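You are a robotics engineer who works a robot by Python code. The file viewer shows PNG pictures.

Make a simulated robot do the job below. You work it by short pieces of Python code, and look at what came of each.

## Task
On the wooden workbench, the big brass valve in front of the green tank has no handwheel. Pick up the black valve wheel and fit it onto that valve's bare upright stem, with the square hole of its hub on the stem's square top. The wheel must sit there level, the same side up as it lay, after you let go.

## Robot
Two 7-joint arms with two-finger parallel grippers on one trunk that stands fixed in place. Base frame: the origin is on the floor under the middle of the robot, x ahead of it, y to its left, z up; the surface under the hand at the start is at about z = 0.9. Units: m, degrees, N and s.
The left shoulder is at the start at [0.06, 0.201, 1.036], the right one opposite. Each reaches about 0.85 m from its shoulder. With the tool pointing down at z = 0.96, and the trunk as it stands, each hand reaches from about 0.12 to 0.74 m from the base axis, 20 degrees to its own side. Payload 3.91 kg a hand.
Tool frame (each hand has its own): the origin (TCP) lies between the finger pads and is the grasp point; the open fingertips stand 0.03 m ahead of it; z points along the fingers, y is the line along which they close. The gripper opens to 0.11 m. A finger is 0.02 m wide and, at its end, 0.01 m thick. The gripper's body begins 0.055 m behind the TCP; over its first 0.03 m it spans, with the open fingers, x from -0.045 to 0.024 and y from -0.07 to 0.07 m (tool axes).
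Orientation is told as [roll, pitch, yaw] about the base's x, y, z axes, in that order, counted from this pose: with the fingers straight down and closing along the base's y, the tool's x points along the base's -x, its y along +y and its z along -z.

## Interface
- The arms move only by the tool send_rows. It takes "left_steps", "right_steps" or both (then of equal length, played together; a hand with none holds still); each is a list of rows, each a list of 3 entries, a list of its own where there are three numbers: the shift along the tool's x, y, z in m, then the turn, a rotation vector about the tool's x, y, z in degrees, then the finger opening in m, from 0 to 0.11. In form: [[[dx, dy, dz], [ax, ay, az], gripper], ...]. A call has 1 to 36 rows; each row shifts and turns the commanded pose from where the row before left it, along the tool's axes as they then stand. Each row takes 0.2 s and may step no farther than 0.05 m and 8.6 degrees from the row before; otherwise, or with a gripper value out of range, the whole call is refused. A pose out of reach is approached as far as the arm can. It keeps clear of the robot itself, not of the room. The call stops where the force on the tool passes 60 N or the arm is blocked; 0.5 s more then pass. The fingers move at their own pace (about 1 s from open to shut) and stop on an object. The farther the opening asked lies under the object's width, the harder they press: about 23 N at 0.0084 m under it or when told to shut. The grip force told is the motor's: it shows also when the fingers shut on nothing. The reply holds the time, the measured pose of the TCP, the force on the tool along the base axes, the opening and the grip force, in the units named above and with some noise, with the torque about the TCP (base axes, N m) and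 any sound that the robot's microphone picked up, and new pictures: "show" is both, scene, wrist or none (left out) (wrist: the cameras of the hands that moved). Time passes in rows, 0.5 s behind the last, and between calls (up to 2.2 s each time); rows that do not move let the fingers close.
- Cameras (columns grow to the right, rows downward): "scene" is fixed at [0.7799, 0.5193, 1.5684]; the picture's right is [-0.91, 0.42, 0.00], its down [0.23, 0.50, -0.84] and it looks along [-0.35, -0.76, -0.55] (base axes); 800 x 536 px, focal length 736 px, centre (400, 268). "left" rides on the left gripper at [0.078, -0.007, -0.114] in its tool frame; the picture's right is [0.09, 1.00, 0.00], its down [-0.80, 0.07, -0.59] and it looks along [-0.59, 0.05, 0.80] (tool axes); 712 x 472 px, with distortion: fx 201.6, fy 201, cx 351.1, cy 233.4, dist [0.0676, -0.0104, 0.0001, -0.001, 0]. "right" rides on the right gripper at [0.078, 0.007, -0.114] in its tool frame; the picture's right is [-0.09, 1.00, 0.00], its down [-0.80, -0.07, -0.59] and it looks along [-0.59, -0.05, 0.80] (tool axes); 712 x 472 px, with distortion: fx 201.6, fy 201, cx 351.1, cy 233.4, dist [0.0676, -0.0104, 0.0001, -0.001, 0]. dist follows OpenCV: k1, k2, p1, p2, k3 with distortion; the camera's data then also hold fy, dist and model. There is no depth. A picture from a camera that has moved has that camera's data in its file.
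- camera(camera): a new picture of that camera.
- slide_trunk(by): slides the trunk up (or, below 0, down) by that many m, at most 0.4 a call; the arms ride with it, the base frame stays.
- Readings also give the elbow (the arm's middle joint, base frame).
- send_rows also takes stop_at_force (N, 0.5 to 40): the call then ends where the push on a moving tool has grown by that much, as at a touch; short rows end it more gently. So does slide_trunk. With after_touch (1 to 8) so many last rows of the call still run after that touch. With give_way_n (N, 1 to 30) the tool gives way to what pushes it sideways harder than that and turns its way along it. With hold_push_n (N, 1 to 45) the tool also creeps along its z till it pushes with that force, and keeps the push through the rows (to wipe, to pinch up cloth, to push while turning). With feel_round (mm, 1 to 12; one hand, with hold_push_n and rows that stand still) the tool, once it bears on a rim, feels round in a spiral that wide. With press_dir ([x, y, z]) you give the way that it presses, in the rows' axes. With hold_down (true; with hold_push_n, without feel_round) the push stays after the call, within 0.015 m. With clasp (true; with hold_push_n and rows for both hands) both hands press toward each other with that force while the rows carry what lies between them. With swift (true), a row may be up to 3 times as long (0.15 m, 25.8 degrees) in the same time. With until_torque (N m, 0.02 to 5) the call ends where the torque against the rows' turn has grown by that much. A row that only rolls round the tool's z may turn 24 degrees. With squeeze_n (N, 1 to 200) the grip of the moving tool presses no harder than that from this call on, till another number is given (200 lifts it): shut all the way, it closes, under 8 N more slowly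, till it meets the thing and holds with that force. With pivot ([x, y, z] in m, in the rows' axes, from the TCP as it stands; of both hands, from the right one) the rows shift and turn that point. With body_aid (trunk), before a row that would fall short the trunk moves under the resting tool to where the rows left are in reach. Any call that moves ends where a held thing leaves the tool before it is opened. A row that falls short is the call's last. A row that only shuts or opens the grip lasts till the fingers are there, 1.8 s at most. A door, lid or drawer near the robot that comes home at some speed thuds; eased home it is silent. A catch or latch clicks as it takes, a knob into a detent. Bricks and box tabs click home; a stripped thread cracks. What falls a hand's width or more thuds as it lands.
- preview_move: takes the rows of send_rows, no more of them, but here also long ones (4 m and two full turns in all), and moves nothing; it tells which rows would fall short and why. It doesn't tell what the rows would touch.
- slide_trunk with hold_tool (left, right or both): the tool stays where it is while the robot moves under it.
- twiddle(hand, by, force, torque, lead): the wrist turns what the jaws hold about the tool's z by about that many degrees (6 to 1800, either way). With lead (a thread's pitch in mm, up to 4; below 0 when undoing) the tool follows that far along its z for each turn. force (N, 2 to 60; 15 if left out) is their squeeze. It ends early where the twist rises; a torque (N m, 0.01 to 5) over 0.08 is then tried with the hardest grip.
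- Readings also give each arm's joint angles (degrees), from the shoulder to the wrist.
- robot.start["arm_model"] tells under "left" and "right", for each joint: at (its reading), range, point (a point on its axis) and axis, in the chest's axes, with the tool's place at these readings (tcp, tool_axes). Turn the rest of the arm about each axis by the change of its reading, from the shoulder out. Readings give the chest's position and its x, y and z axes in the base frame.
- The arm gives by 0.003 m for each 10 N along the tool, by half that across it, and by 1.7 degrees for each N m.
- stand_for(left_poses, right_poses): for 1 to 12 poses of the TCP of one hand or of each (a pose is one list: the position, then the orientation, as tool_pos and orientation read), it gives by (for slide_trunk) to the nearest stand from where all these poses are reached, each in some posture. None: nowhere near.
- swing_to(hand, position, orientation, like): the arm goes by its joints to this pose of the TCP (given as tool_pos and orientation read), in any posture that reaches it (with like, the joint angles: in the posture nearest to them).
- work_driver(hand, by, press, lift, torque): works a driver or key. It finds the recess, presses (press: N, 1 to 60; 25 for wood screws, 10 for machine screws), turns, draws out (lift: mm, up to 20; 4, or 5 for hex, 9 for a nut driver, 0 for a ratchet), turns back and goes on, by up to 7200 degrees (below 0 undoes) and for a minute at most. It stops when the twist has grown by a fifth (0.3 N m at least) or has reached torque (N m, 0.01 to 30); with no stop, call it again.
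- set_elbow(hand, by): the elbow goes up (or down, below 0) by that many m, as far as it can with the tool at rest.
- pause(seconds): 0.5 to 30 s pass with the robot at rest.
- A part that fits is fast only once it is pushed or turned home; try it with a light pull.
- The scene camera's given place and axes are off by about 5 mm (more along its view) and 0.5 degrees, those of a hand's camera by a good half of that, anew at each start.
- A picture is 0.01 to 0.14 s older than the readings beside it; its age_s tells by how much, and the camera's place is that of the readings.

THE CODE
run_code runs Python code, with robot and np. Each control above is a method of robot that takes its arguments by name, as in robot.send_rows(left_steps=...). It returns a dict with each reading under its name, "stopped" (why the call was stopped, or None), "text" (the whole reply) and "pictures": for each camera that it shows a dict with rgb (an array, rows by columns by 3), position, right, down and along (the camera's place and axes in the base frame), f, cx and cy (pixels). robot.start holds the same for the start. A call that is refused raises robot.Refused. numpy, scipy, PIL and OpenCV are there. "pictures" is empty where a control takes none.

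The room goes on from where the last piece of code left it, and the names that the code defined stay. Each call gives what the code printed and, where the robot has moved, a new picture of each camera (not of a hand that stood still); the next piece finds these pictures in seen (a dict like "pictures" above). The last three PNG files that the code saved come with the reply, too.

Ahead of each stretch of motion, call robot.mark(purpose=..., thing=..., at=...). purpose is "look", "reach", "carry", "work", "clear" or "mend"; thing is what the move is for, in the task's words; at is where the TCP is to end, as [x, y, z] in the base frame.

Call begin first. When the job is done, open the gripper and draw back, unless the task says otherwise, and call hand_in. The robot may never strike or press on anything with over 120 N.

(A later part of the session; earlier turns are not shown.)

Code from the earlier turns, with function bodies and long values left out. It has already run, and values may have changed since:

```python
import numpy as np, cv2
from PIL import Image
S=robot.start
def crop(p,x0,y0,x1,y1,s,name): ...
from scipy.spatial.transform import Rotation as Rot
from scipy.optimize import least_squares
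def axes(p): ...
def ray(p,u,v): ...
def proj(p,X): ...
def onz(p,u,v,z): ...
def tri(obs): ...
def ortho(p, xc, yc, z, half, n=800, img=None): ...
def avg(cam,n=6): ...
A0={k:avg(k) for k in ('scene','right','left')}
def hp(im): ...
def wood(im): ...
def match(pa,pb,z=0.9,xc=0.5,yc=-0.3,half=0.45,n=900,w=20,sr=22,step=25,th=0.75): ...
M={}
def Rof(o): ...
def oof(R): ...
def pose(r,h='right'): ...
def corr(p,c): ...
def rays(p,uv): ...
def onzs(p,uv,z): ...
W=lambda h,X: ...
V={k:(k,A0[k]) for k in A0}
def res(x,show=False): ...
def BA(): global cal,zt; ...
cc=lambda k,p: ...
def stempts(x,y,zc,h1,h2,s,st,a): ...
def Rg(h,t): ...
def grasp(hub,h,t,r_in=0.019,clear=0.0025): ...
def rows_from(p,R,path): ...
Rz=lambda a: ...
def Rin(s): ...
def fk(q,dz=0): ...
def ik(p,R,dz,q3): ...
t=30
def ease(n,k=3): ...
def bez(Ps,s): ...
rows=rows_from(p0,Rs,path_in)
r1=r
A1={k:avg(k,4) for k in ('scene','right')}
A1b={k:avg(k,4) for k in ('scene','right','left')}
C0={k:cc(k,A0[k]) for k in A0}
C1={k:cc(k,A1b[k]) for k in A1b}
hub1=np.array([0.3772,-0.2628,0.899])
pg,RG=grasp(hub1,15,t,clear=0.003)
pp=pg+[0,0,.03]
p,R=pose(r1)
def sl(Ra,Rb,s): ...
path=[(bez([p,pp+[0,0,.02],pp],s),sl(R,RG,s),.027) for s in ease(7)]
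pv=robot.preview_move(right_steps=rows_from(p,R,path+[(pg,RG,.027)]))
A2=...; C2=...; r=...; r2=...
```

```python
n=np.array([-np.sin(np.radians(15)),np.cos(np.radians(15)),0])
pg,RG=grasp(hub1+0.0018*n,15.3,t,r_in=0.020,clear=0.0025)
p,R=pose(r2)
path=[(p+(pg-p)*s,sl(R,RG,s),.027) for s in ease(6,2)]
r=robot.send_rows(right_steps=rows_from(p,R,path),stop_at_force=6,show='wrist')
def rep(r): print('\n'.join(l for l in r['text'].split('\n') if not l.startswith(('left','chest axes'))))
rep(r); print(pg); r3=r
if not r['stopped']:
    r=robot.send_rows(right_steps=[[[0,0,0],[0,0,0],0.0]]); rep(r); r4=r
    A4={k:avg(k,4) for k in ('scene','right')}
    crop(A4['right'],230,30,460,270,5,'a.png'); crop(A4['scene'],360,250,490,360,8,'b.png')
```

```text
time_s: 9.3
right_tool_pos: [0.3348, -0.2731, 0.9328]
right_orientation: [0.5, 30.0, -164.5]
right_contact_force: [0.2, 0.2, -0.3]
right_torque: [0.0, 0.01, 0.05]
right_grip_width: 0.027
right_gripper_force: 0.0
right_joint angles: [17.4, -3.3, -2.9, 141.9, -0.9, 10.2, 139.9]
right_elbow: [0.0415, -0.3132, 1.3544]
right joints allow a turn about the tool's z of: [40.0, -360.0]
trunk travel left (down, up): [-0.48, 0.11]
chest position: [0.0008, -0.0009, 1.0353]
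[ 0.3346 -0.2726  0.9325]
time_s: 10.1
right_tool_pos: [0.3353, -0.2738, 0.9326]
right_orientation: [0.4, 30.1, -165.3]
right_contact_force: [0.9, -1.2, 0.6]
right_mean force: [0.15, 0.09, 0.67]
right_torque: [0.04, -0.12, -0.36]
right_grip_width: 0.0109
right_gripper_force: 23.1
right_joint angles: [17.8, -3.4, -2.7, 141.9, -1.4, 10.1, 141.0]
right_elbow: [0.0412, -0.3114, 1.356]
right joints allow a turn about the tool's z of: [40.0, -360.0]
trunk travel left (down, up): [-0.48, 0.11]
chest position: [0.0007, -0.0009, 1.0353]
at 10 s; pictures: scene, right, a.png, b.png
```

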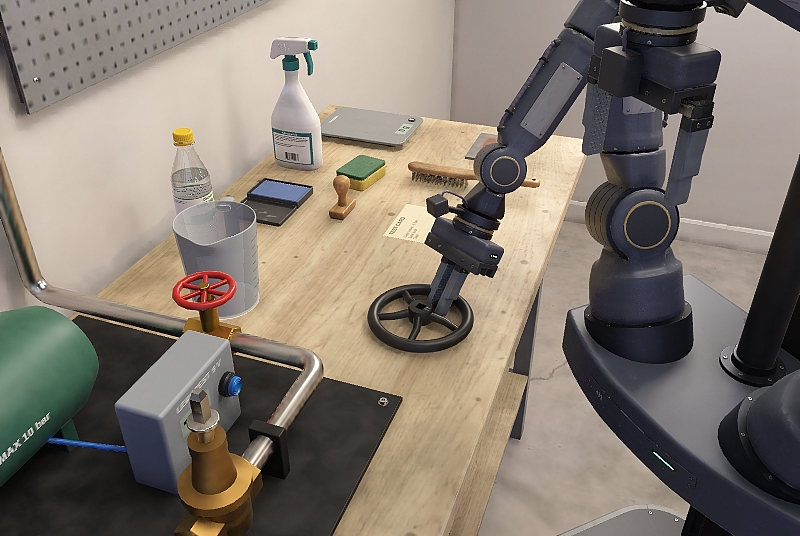

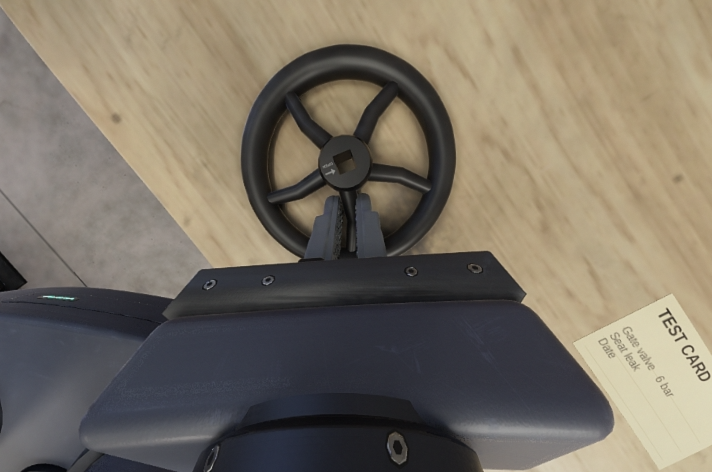

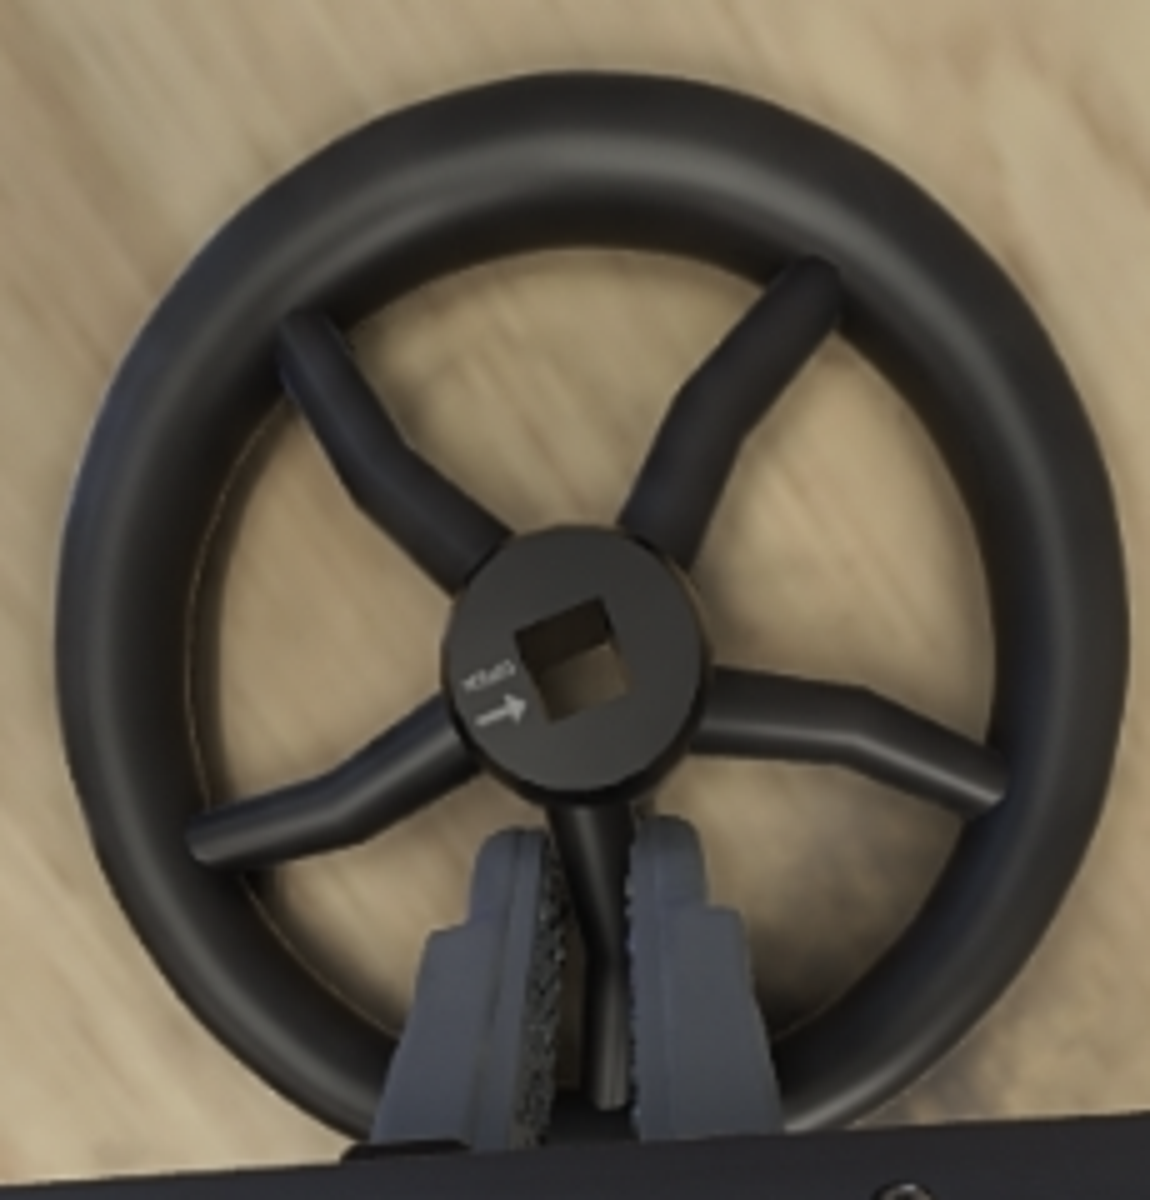

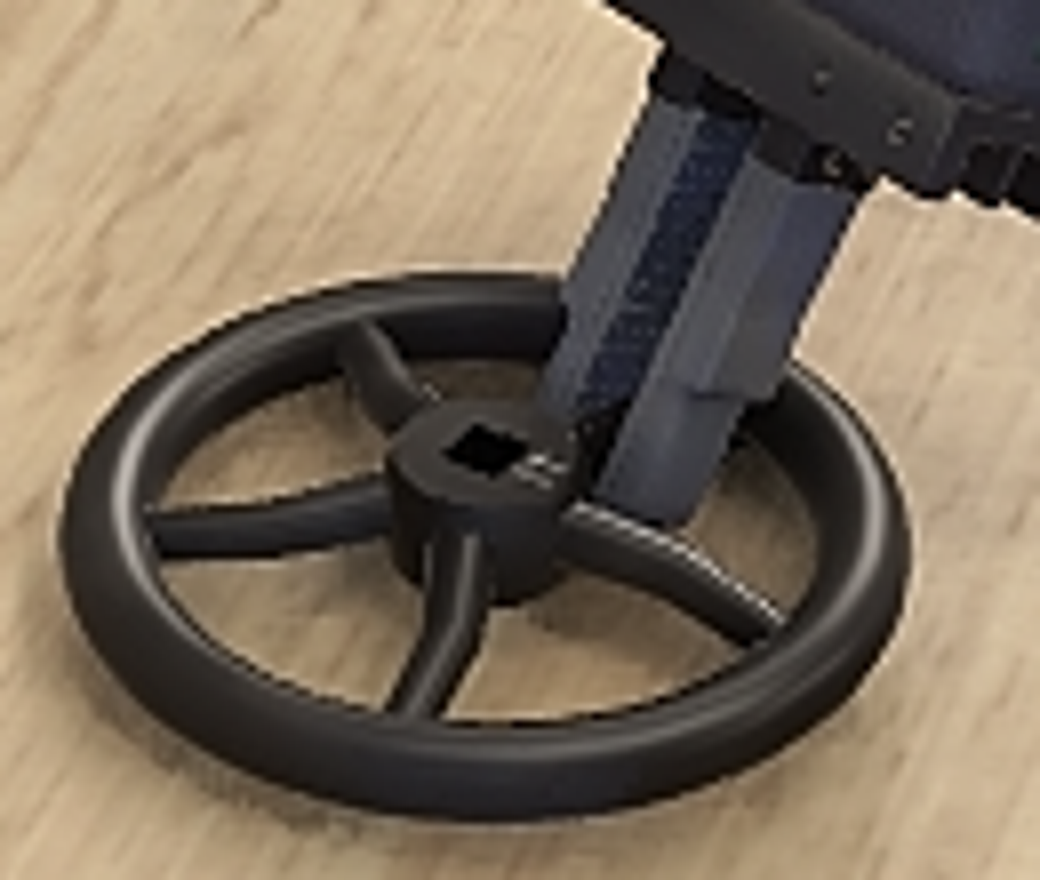

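```python
p,R=pose(r4)
robot.mark(purpose='carry',thing='black valve wheel',at=[0.70,-0.02,1.115])
path=[(p+np.array([0,0,.03])*s,R,0.0) for s in ease(4,2)]
r=robot.send_rows(right_steps=rows_from(p,R,path)); rep(r); r5=r
A5={k:avg(k,4) for k in ('scene','right')}
crop(A5['right'],230,30,460,270,5,'a.png'); crop(A5['scene'],360,230,490,340,8,'b.png')
```

```text
time_s: 11.6
right_tool_pos: [0.3358, -0.2735, 0.9628]
right_orientation: [0.3, 29.7, -164.7]
right_contact_force: [0.9, -0.5, -9.4]
right_torque: [-0.1, 0.14, -0.06]
right_grip_width: 0.0109
right_gripper_force: 23.4
right_joint angles: [18.6, -9.5, 1.2, 139.4, -4.4, 19.2, 146.1]
right_elbow: [0.0042, -0.2993, 1.3553]
right joints allow a turn about the tool's z of: [100.0, -360.0]
trunk travel left (down, up): [-0.48, 0.11]
chest position: [0.0011, -0.0012, 1.0352]
at 12 s; pictures: scene, right, a.png, b.png
```

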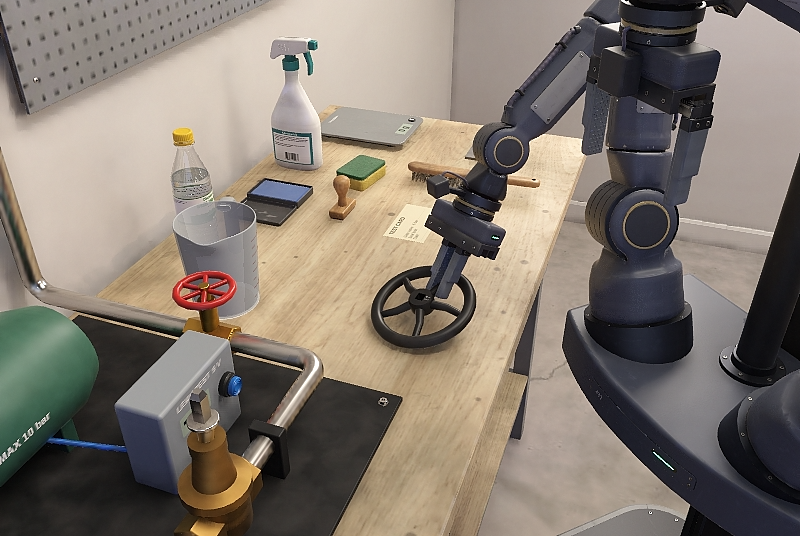

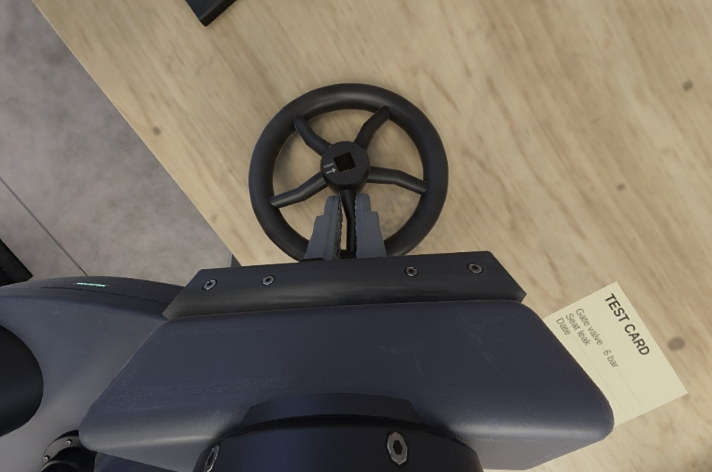

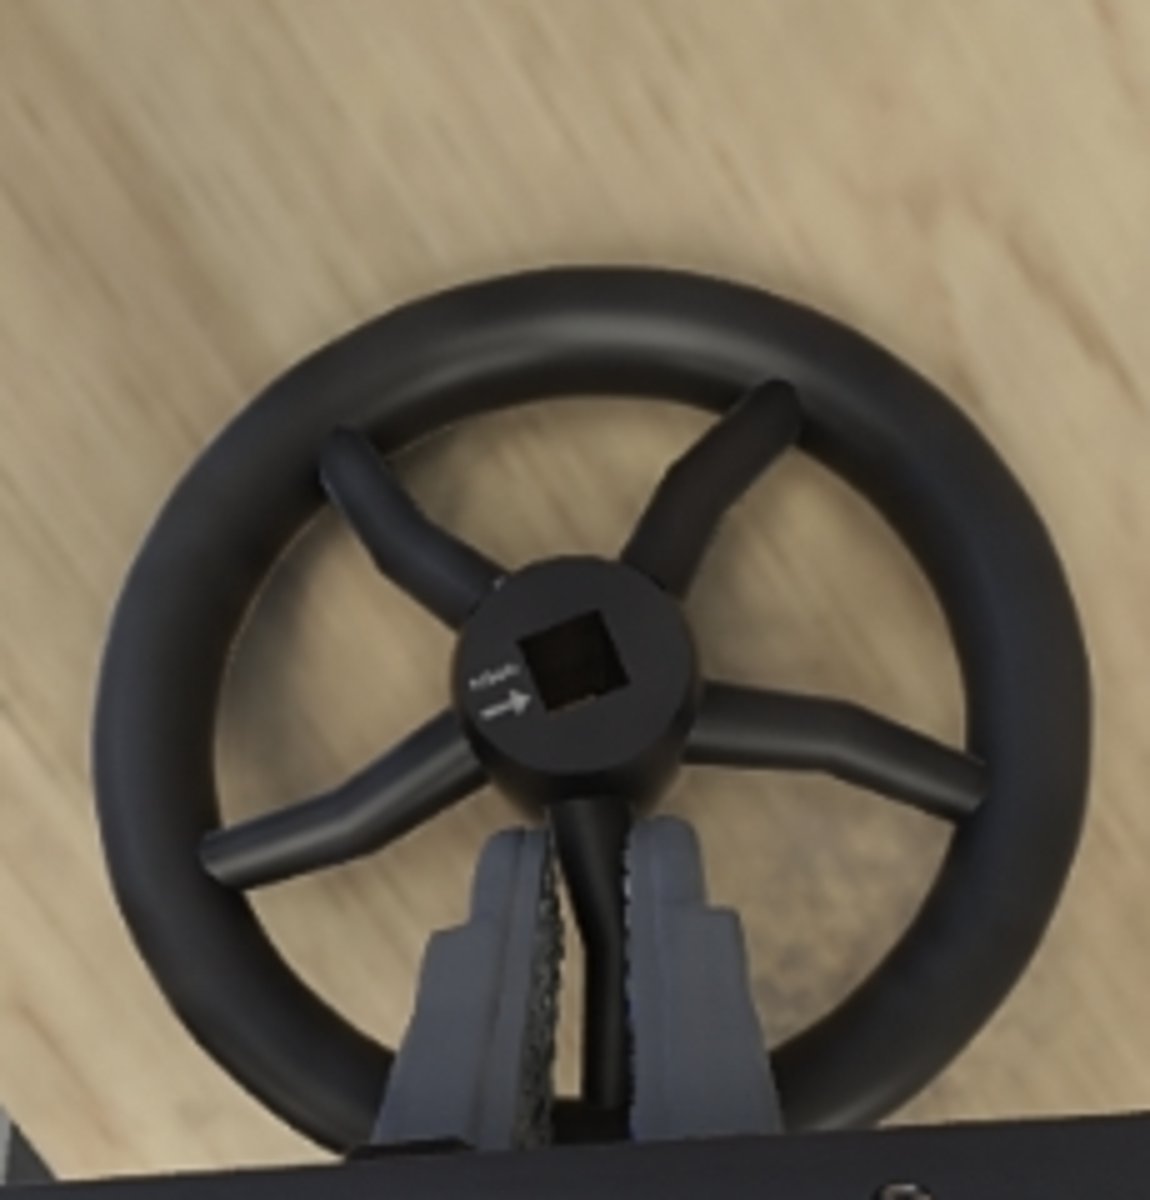

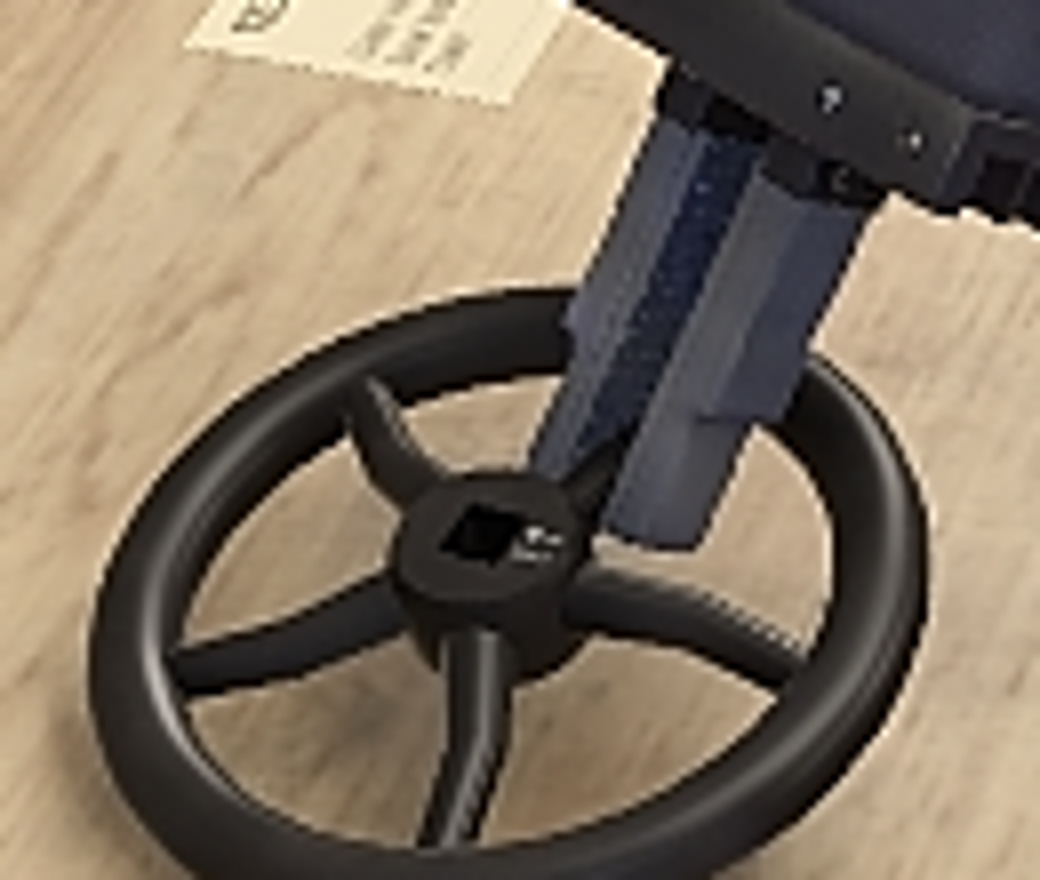

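```python
Pv=np.array([.009,0,.027])
p,R=pose(r5); P5=p+R@Pv; u15=np.array([np.cos(np.radians(15)),np.sin(np.radians(15)),0])
Pe=P5+0.015*u15+[0,0,.027]; Re=Rg(15.3,38)
path=[]
for s in ease(7,2):
    Q=sl(R,Re,s); path.append((bez([P5,P5+0.004*u15+[0,0,.015],Pe],s)-Q@Pv,Q,0.0))
pv=robot.preview_move(right_steps=rows_from(p,R,path)); print(pv['text'])
if pv['text']=='every row is in reach':
    r=robot.send_rows(right_steps=rows_from(p,R,path),show='wrist'); rep(r); r6=r
    A6={k:avg(k,4) for k in ('scene','right','left')}
    crop(A6['right'],230,30,460,270,5,'a.png'); crop(A6['scene'],350,220,490,350,8,'b.png'); crop(A6['left'],140,80,260,200,8,'c.png')
```

```text
every row is in reach
time_s: 13.3
right_tool_pos: [0.3466, -0.2693, 0.9852]
right_orientation: [-0.1, 38.3, -164.6]
right_contact_force: [0.2, -0.5, -10.6]
right_torque: [-0.12, 0.29, 0.03]
right_grip_width: 0.0109
right_gripper_force: 22.9
right_joint angles: [8.0, -13.1, -9.7, 140.6, 9.1, 15.2, 131.8]
right_elbow: [-0.016, -0.3031, 1.3491]
right joints allow a turn about the tool's z of: [100.0, -360.0]
trunk travel left (down, up): [-0.48, 0.11]
chest position: [0.0011, -0.0012, 1.0352]
at 13 s; pictures: scene, right, a.png, b.png, c.png
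```

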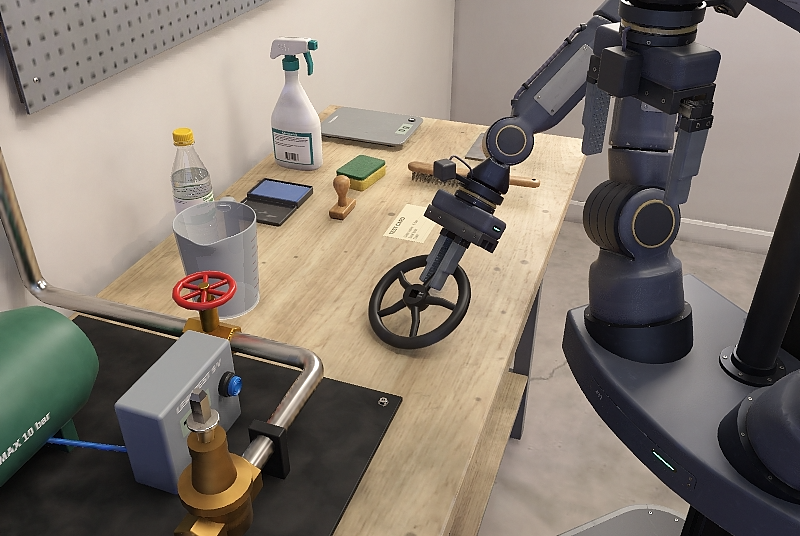

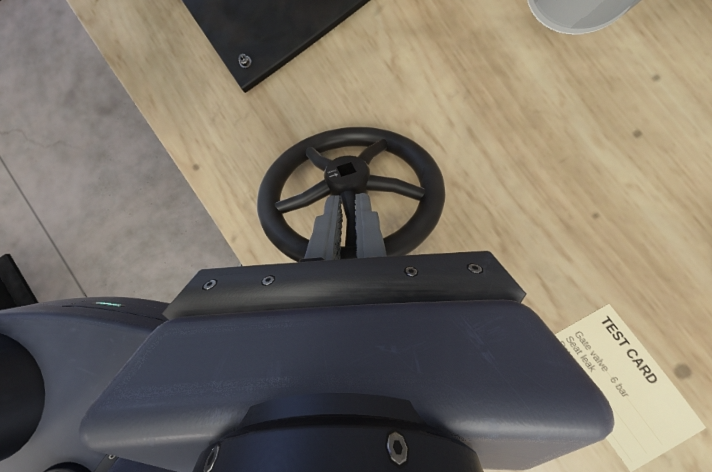

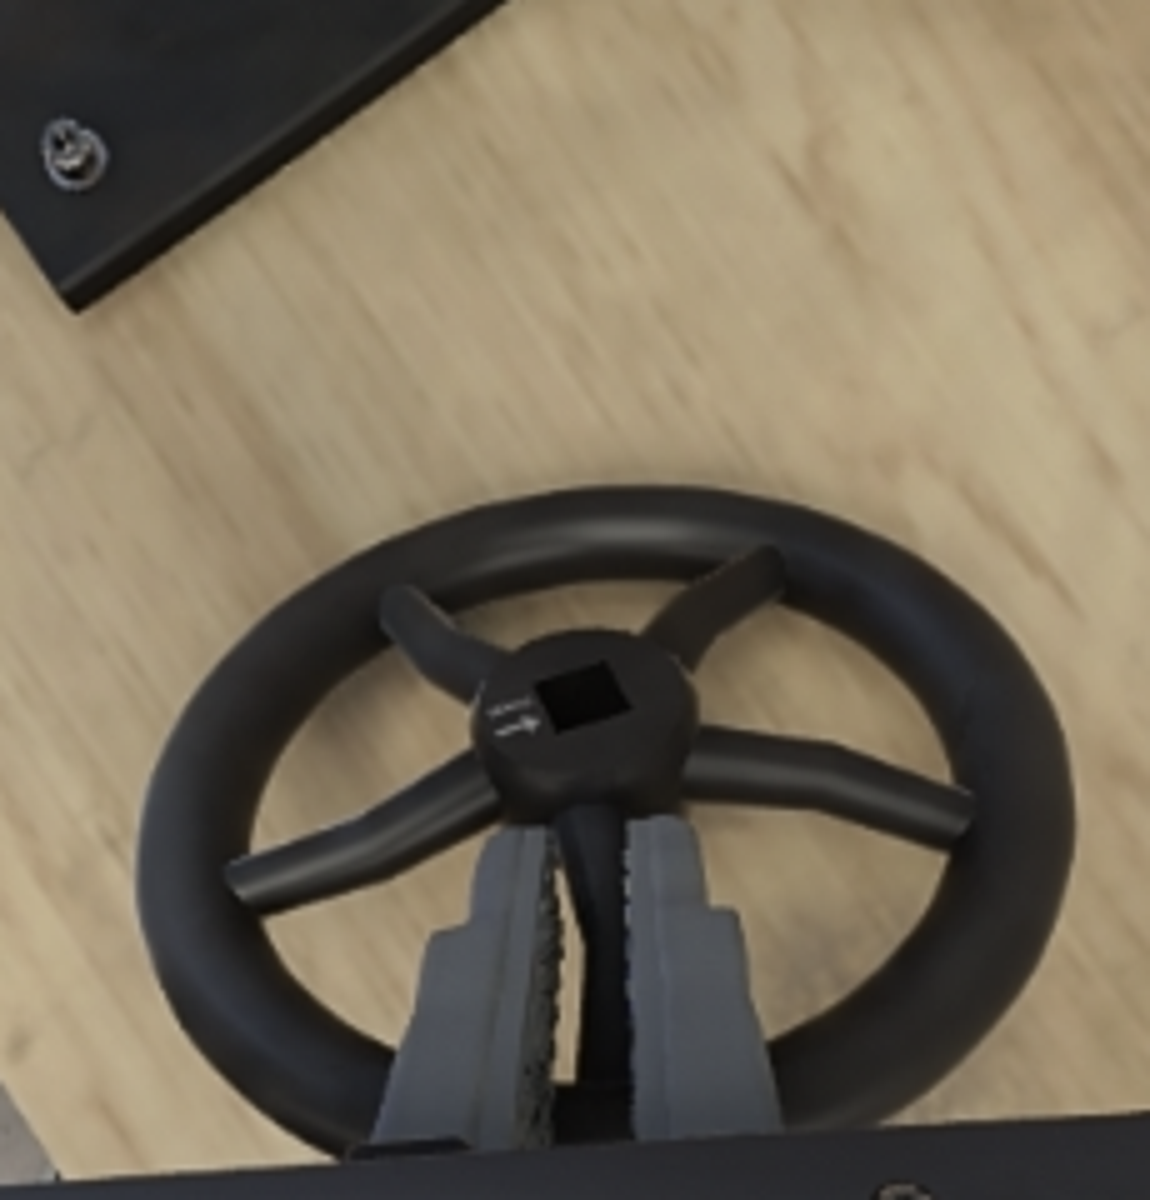

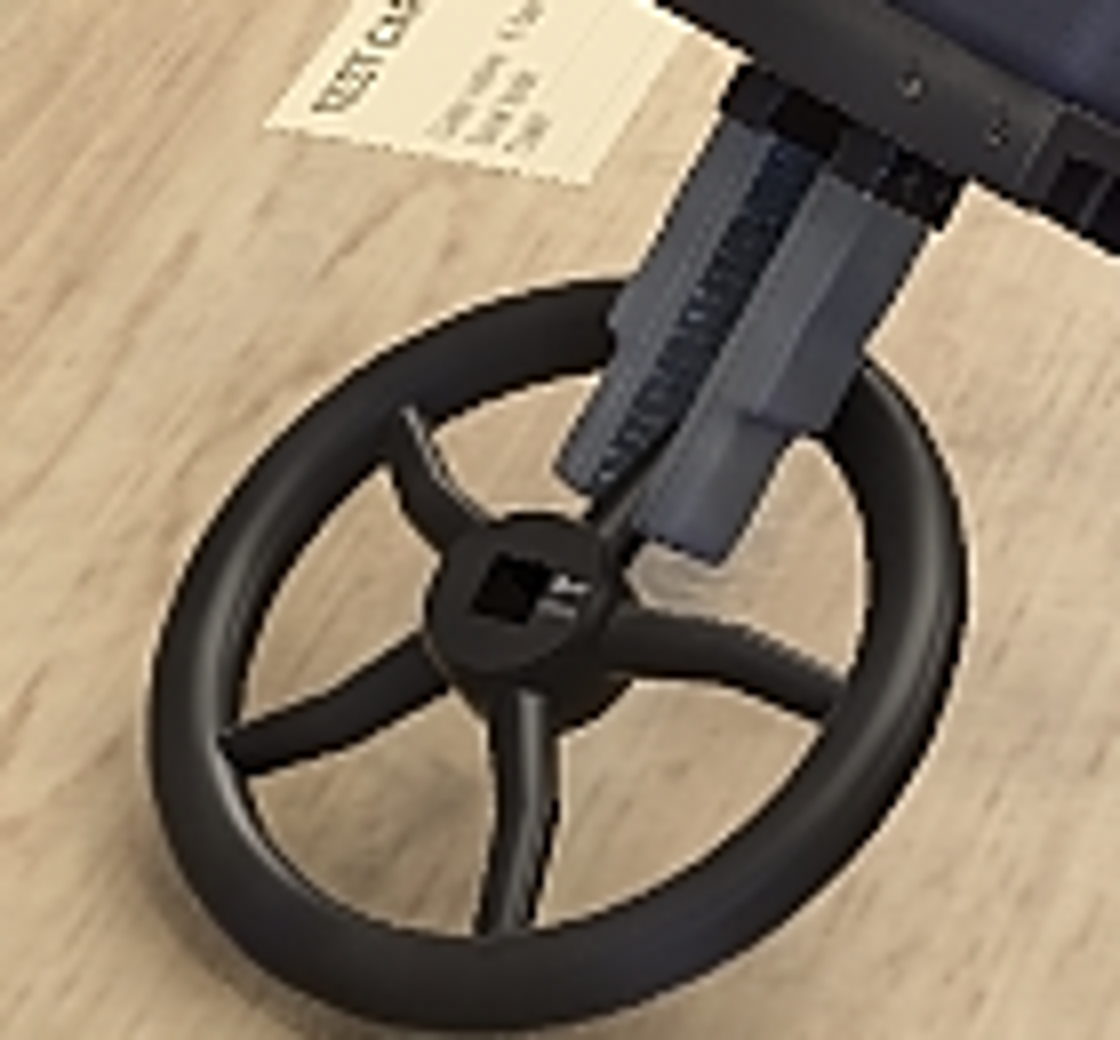

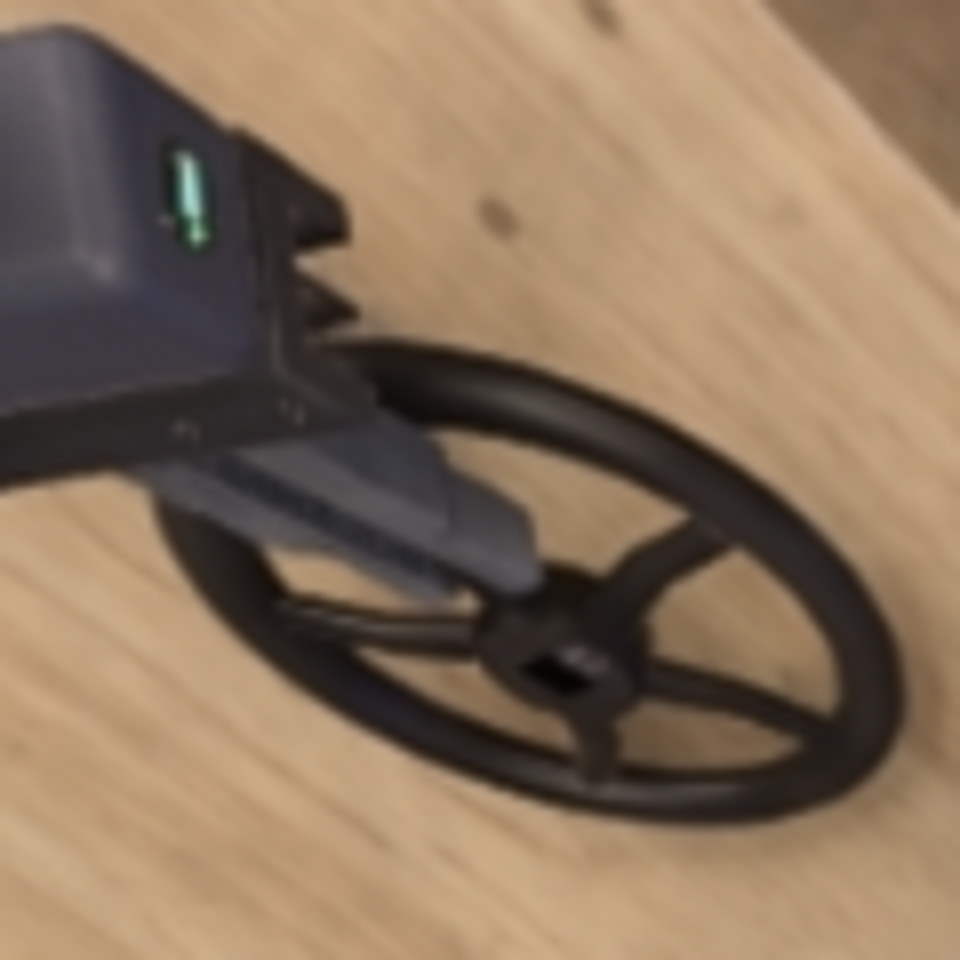

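```python
from scipy.ndimage import map_coordinates
ang=np.linspace(0,2*np.pi,120,endpoint=False); fine=np.linspace(0,2*np.pi,1440,endpoint=False)
def sil(p,c,Q,Rr,rr):
    e=np.c_[np.cos(ang),np.sin(ang),0*ang]@Q.T; tg=np.c_[-np.sin(ang),np.cos(ang),0*ang]@Q.T
    X=c+Rr*e; nn=np.cross(tg,X-p['position']); nn/=np.linalg.norm(nn,axis=1)[:,None]
    return [(proj(p,X+s*rr*nn),proj(p,X+s*(rr+.001)*nn)) for s in (1,-1)]
def edges(p,c,Q,Rr,rr,w=4,lo=75,dd=35):
    g=p['rgb'][...,0].astype(float); out=[]; ts=np.arange(-w,w+.01,.25)
    for a,b in sil(p,c,Q,Rr,rr):
        for u,v in zip(a,b):
            d=(v-u)/np.linalg.norm(v-u); q=u+ts[:,None]*d-.5; f=map_coordinates(g,[q[:,1],q[:,0]],order=1)
            gr=np.convolve(np.gradient(f),np.ones(5)/5,'same'); i=gr.argmax()
            if i<6 or i>len(ts)-7: continue
            f0,f1=f[i-6],f[i+6]
            if f0>lo or f1-f0<dd or f1<85: continue
            ww=np.maximum(gr[i-4:i+5],0); out.append(u+d*(ww@ts[i-4:i+5])/ww.sum())
    return np.array(out).reshape(-1,2)
def rimres(p,E,c,Q,Rr,rr):
    if len(E)==0: return np.zeros(0)
    d=rays(p,E); d/=np.linalg.norm(d,axis=1)[:,None]
    X=c+Rr*np.c_[np.cos(fine),np.sin(fine),0*fine]@Q.T-p['position']
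    return np.sqrt(np.maximum((X**2).sum(1)[None]-(d@X.T)**2,0).min(1))-rr
sq=np.array([[1,1,0],[1,-1,0],[-1,-1,0],[-1,1,0]])/2
G=dict(R=.0715,r=.0088,h=.0175,s=.0125)
def holepts(c,Q,G,dz=0): return c+(sq*G['s']+[0,0,G['h']+dz])@Q.T
def fitwheel(ps,c,Q,holes={},free=(),ws=(8,4,3)):
    g=dict(G)
    for w in ws:
        Es=[edges(p,c,Q,g['R'],g['r'],w) for p in ps]
        def f(x):
            c_,Q_=c+x[:3],Q@Rot.from_rotvec(x[3:6]).as_matrix(); g_=dict(g); g_.update({k:g[k]+x[6+i] for i,k in enumerate(free)})
            return np.concatenate([rimres(p,E,c_,Q_,g_['R'],g_['r'])/.0003 for p,E in zip(ps,Es)]+[(proj(ps[i],holepts(c_,Q_,g_))-uv).ravel()/.3 for i,uv in holes.items()]+[x[5:6]])
        s=least_squares(f,np.zeros(6+len(free)),loss='cauchy' if w<5 else 'soft_l1',x_scale=.001,diff_step=None); x=s.x
        c,Q=c+x[:3],Q@Rot.from_rotvec(x[3:6]).as_matrix(); g.update({k:g[k]+x[6+i] for i,k in enumerate(free)})
    print('n',[len(E) for E in Es],'med',round(np.median(abs(s.fun))*.3,3),'c',c,'normal',Q[:,2],'tilt',np.degrees(np.arccos(Q[2,2])).round(2),'yaw',np.degrees(np.arctan2(Q[1,0],Q[0,0])).round(2),{k:round(g[k],5) for k in free})
    return c,Q,g
H=lambda L:np.array(L)/5+[230,30]
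h4=H([(514,632),(603,597),(633,689),(548,721)]); h5=H([(518,637),(599,608),(627,683),(547,711)]); h6=H([(534,683),(607,659),(632,708),(556,733)])
C4={k:cc(k,A4[k]) for k in A4};C5={k:cc(k,A5[k]) for k in A5};C6={k:cc(k,A6[k]) for k in A6}
c,Q,g=fitwheel([C2['right'],C2['scene'],C1['left'],C1['right']],hub1+[0,0,.008],Rz(23),free=('R','r')); G.update(g)
c4,Q4,g=fitwheel([C4['right']],c,Rz(30),{0:h4},free=('h','s'))
_=fitwheel([C4['scene']],c,Rz(30))
Ry=lambda a:Rot.from_rotvec(n*np.radians(a)).as_matrix()
c5,Q5,g=fitwheel([C5['right']],c4+[-.003,0,.023],Ry(18)@Q4,{0:h5},free=('h','s'))
c6,Q6,g=fitwheel([C6['right']],c4+[.009,0.003,.045],Ry(32)@Q4,{0:h6},free=('h','s'),ws=(12,8,4,3))
_=fitwheel([C6['scene'],C6['left']],c6,Q6)
print('lowest',c6[2]-G['R']*np.sqrt(1-Q6[2,2]**2)-G['r'])
for rr_,c_,Q_ in ((r4,c4,Q4),(r5,c5,Q5),(r6,c6,Q6)):
    p,R=pose(rr_); ct=R.T@(c_-p); Qt=R.T@Q_; X=ct+G['R']*np.c_[np.cos(fine),np.sin(fine),0*fine]@Qt.T
    print(ct,Qt[:,2],'near rim',X[X[:,2].argmin()])
```

```text
n [129, 138, 142, 103] med 0.211 c [ 0.377  -0.2627  0.9069] normal [-0.0055 -0.0019  1.    ] tilt 0.33 yaw 23.14 {'R': np.float64(0.07114), 'r': np.float64(0.00884)}
n [134] med 0.11 c [ 0.3781 -0.2661  0.908 ] normal [-0.008  -0.0046  1.    ] tilt 0.53 yaw 30.02 {'h': np.float64(0.02105), 's': np.float64(0.01231)}
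n [135] med 0.143 c [ 0.3768 -0.267   0.9052] normal [0.001  0.0022 1.    ] tilt 0.14 yaw 29.79 {}
n [168] med 0.13 c [ 0.3758 -0.2641  0.9277] normal [0.2803 0.0619 0.9579] tilt 16.68 yaw 31.6 {'h': np.float64(0.0195), 's': np.float64(0.01242)}
n [174] med 0.129 c [ 0.3857 -0.26    0.9412] normal [0.4767 0.1273 0.8698] tilt 29.57 yaw 35.17 {'h': np.float64(0.01909), 's': np.float64(0.01278)}
n [184, 177] med 0.166 c [ 0.3834 -0.2614  0.9406] normal [0.4762 0.1298 0.8697] tilt 29.58 yaw 34.78 {}
lowest 0.8972830777728479
[0.0252 0.0031 0.0431] [ 0.4938  0.0085 -0.8695] near rim [-0.0367  0.0022  0.0079]
[0.0183 0.0012 0.0508] [ 0.7236  0.0179 -0.6899] near rim [-0.0308  0.0002 -0.0007]
[0.0043 0.0015 0.0594] [ 0.9263  0.0032 -0.3768] near rim [-0.0225  0.0015 -0.0065]
at 13 s; pictures: none, as the robot has not moved
```

```python
for i in range(3):
    r=robot.pause(seconds=0.5); print(r['time_s'],r['right_mean force'],r['right_torque'],r['right_tool_pos'],r['right_orientation'],r['right_grip_width'])
A7={k:avg(k,3) for k in ('right',)}
d=np.abs(A7['right']['rgb'].astype(float)-A6['right']['rgb'])[120:260,250:450]; print(d.max(),d.mean())
_=fitwheel([cc('right',A7['right'])],c6,Q6,ws=(4,3))
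Image.fromarray((ortho(C2['right'],0.377,-0.2627,zt+0.016,0.07,1400)*1.6).clip(0,255).astype(np.uint8)).save('a.png')
```

```text
13.8 [0.3, 0.34, -10.29] [-0.03, 0.3, -0.02] [0.3467, -0.2693, 0.9855] [-0.1, 38.3, -164.6] 0.0109
14.3 [-0.07, -0.19, -10.23] [-0.07, 0.26, 0.04] [0.3467, -0.2693, 0.9855] [-0.1, 38.3, -164.6] 0.0107
14.8 [-0.22, 0.11, -10.02] [-0.08, 0.32, 0.0] [0.3467, -0.2693, 0.9855] [-0.1, 38.3, -164.6] 0.0107
64.0 5.146869047619048
n [176] med 0.14 c [ 0.3858 -0.2601  0.9413] normal [0.4799 0.1281 0.8679] tilt 29.78 yaw 35.32 {}
at 15 s; pictures: scene, a.png
```

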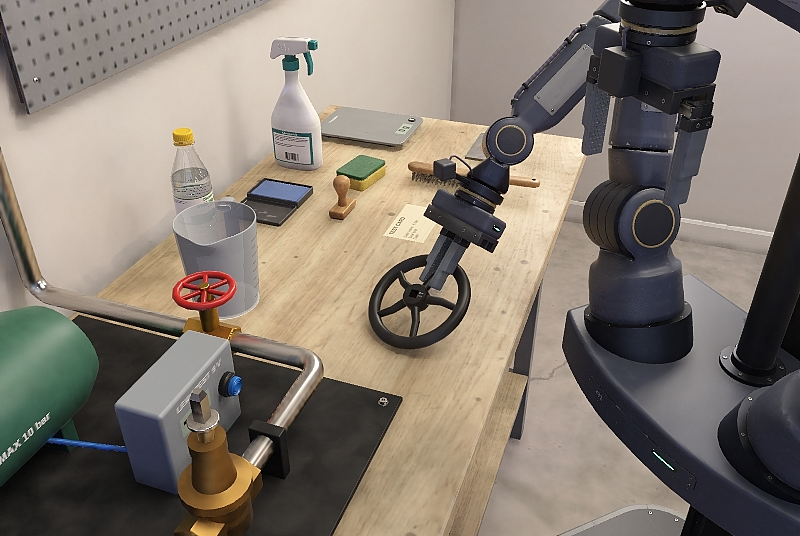

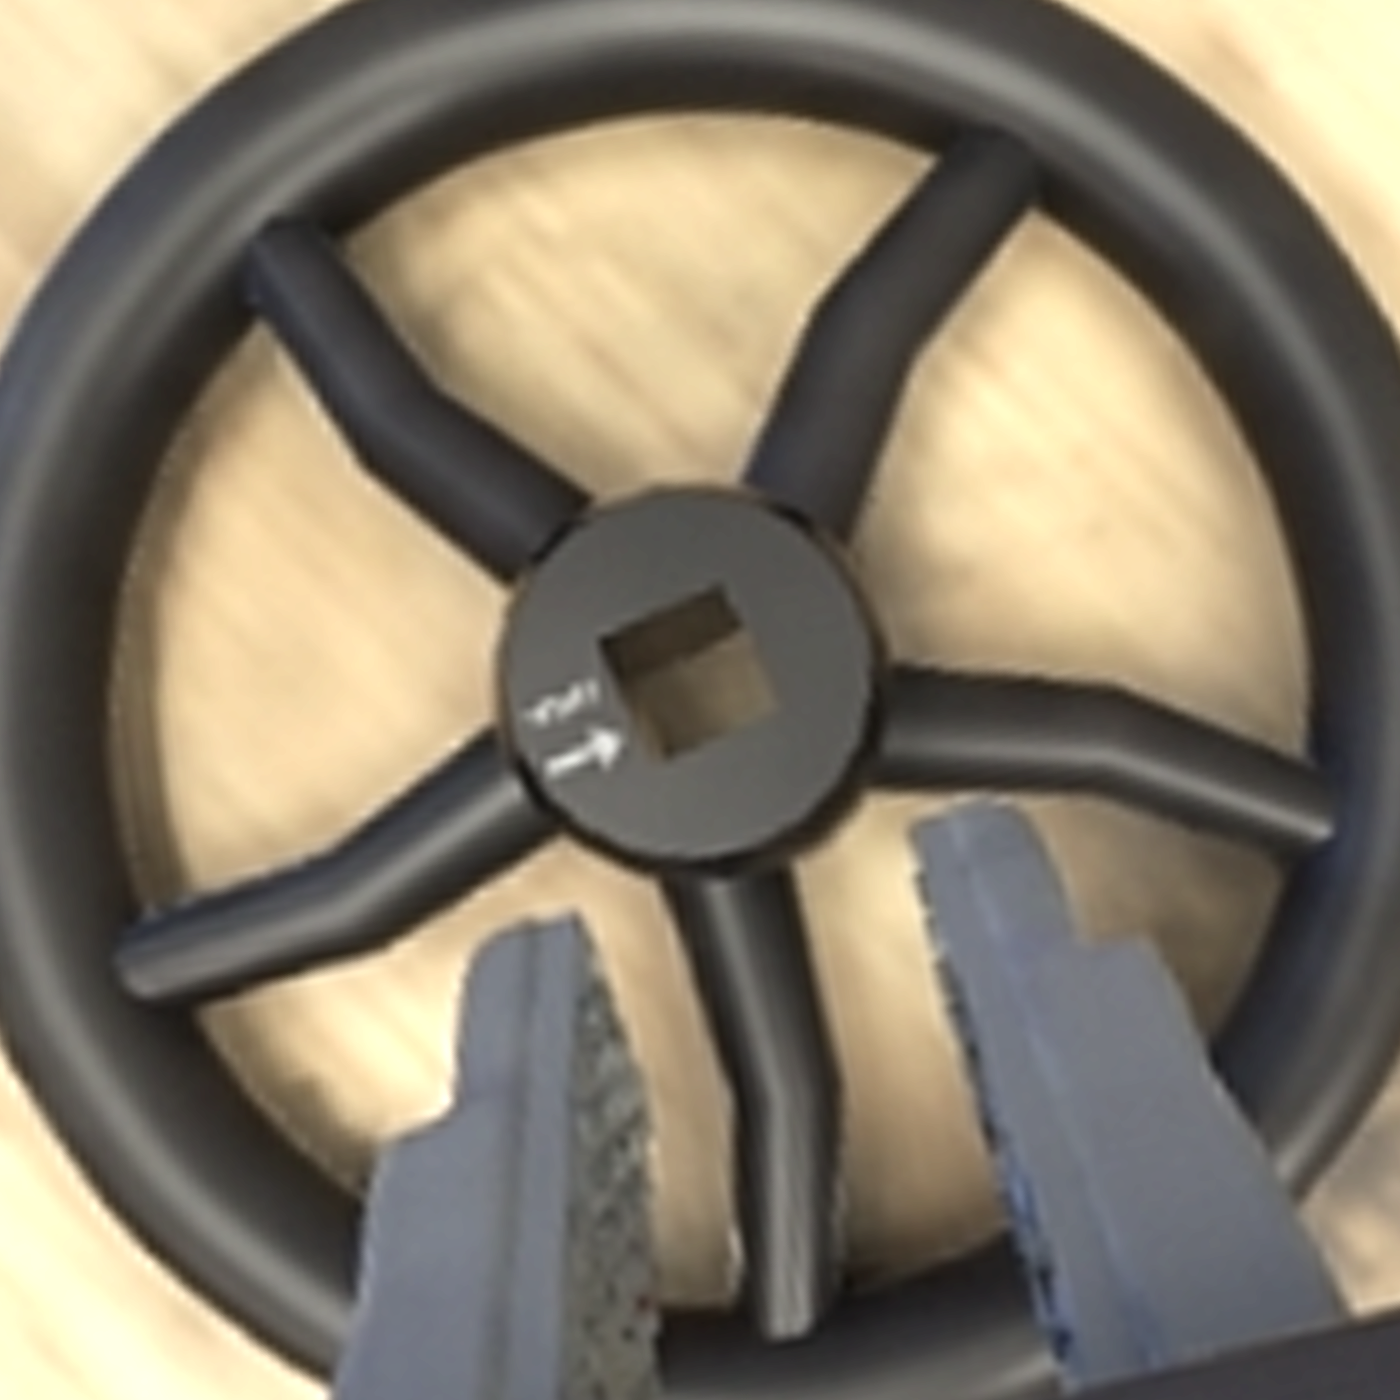

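```python
def draw_ortho(p,c,z,half,n_,lines=(),gain=1.6):
    im=(ortho(p,c[0],c[1],z,half,n_)*gain).clip(0,255).astype(np.uint8).copy()
    f=lambda X:(int(round((c[1]+half-X[1])/(2*half)*n_)),int(round((c[0]+half-X[0])/(2*half)*n_)))
    for L,col in lines:
        for a,b in zip(L,L[1:]): cv2.line(im,f(a),f(b),col,1,cv2.LINE_AA)
    return im
p,R=pose(r4)
Ls=[([p+R@[-.06,y,0],p+R@[.07,y,0]],(255,0,0)) for y in (-.0055,.0055)]+[([c4+[.003,0,0],c4-[.003,0,0]],(0,255,0)),([c4+[0,.003,0],c4-[0,.003,0]],(0,255,0))]
Image.fromarray(draw_ortho(C4['right'],c4,c4[2]+.006,.085,1360,Ls)).save('a.png')
# spoke axis points in the wheel's own frame, from three tilts
def inwheel(p,c,Q):
    q=dict(p); q['position']=Q.T@(p['position']-c)
    for k in ('right','down','along'): q[k]=Q.T@p[k]
    return q
w4,w5,w6=inwheel(C4['right'],c4,Q4),inwheel(C5['right'],c5,Q5),inwheel(C6['right'],c6,Q6)
Image.fromarray(np.hstack([draw_ortho(w,[0,0,0],.006,.085,850) for w in (w4,w6)])).save('b.png')
print(w4['position'],w6['position'])
for rr_,C in ((r4,A4),(r5,A5),(r6,A6),(r2,A2),(r1,A1),(S,A0)):
    p,R=pose(rr_); print(R.T@(C['right']['position']-p),R.T@C['right']['along'])
```

```text
[-0.033   0.0013  0.1607] [-0.1278  0.03    0.1307]
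[ 0.0777  0.0085 -0.1138] [-0.5916 -0.0525  0.8046]
[ 0.078   0.0076 -0.1139] [-0.591  -0.0528  0.805 ]
[ 0.0772  0.0078 -0.1125] [-0.5901 -0.0534  0.8055]
[ 0.0772  0.0081 -0.1146] [-0.5898 -0.0533  0.8057]
[ 0.078   0.0085 -0.1122] [-0.5916 -0.0522  0.8045]
[ 0.0796  0.0053 -0.1126] [-0.5926 -0.0515  0.8038]
at 15 s; pictures: a.png, b.png
```

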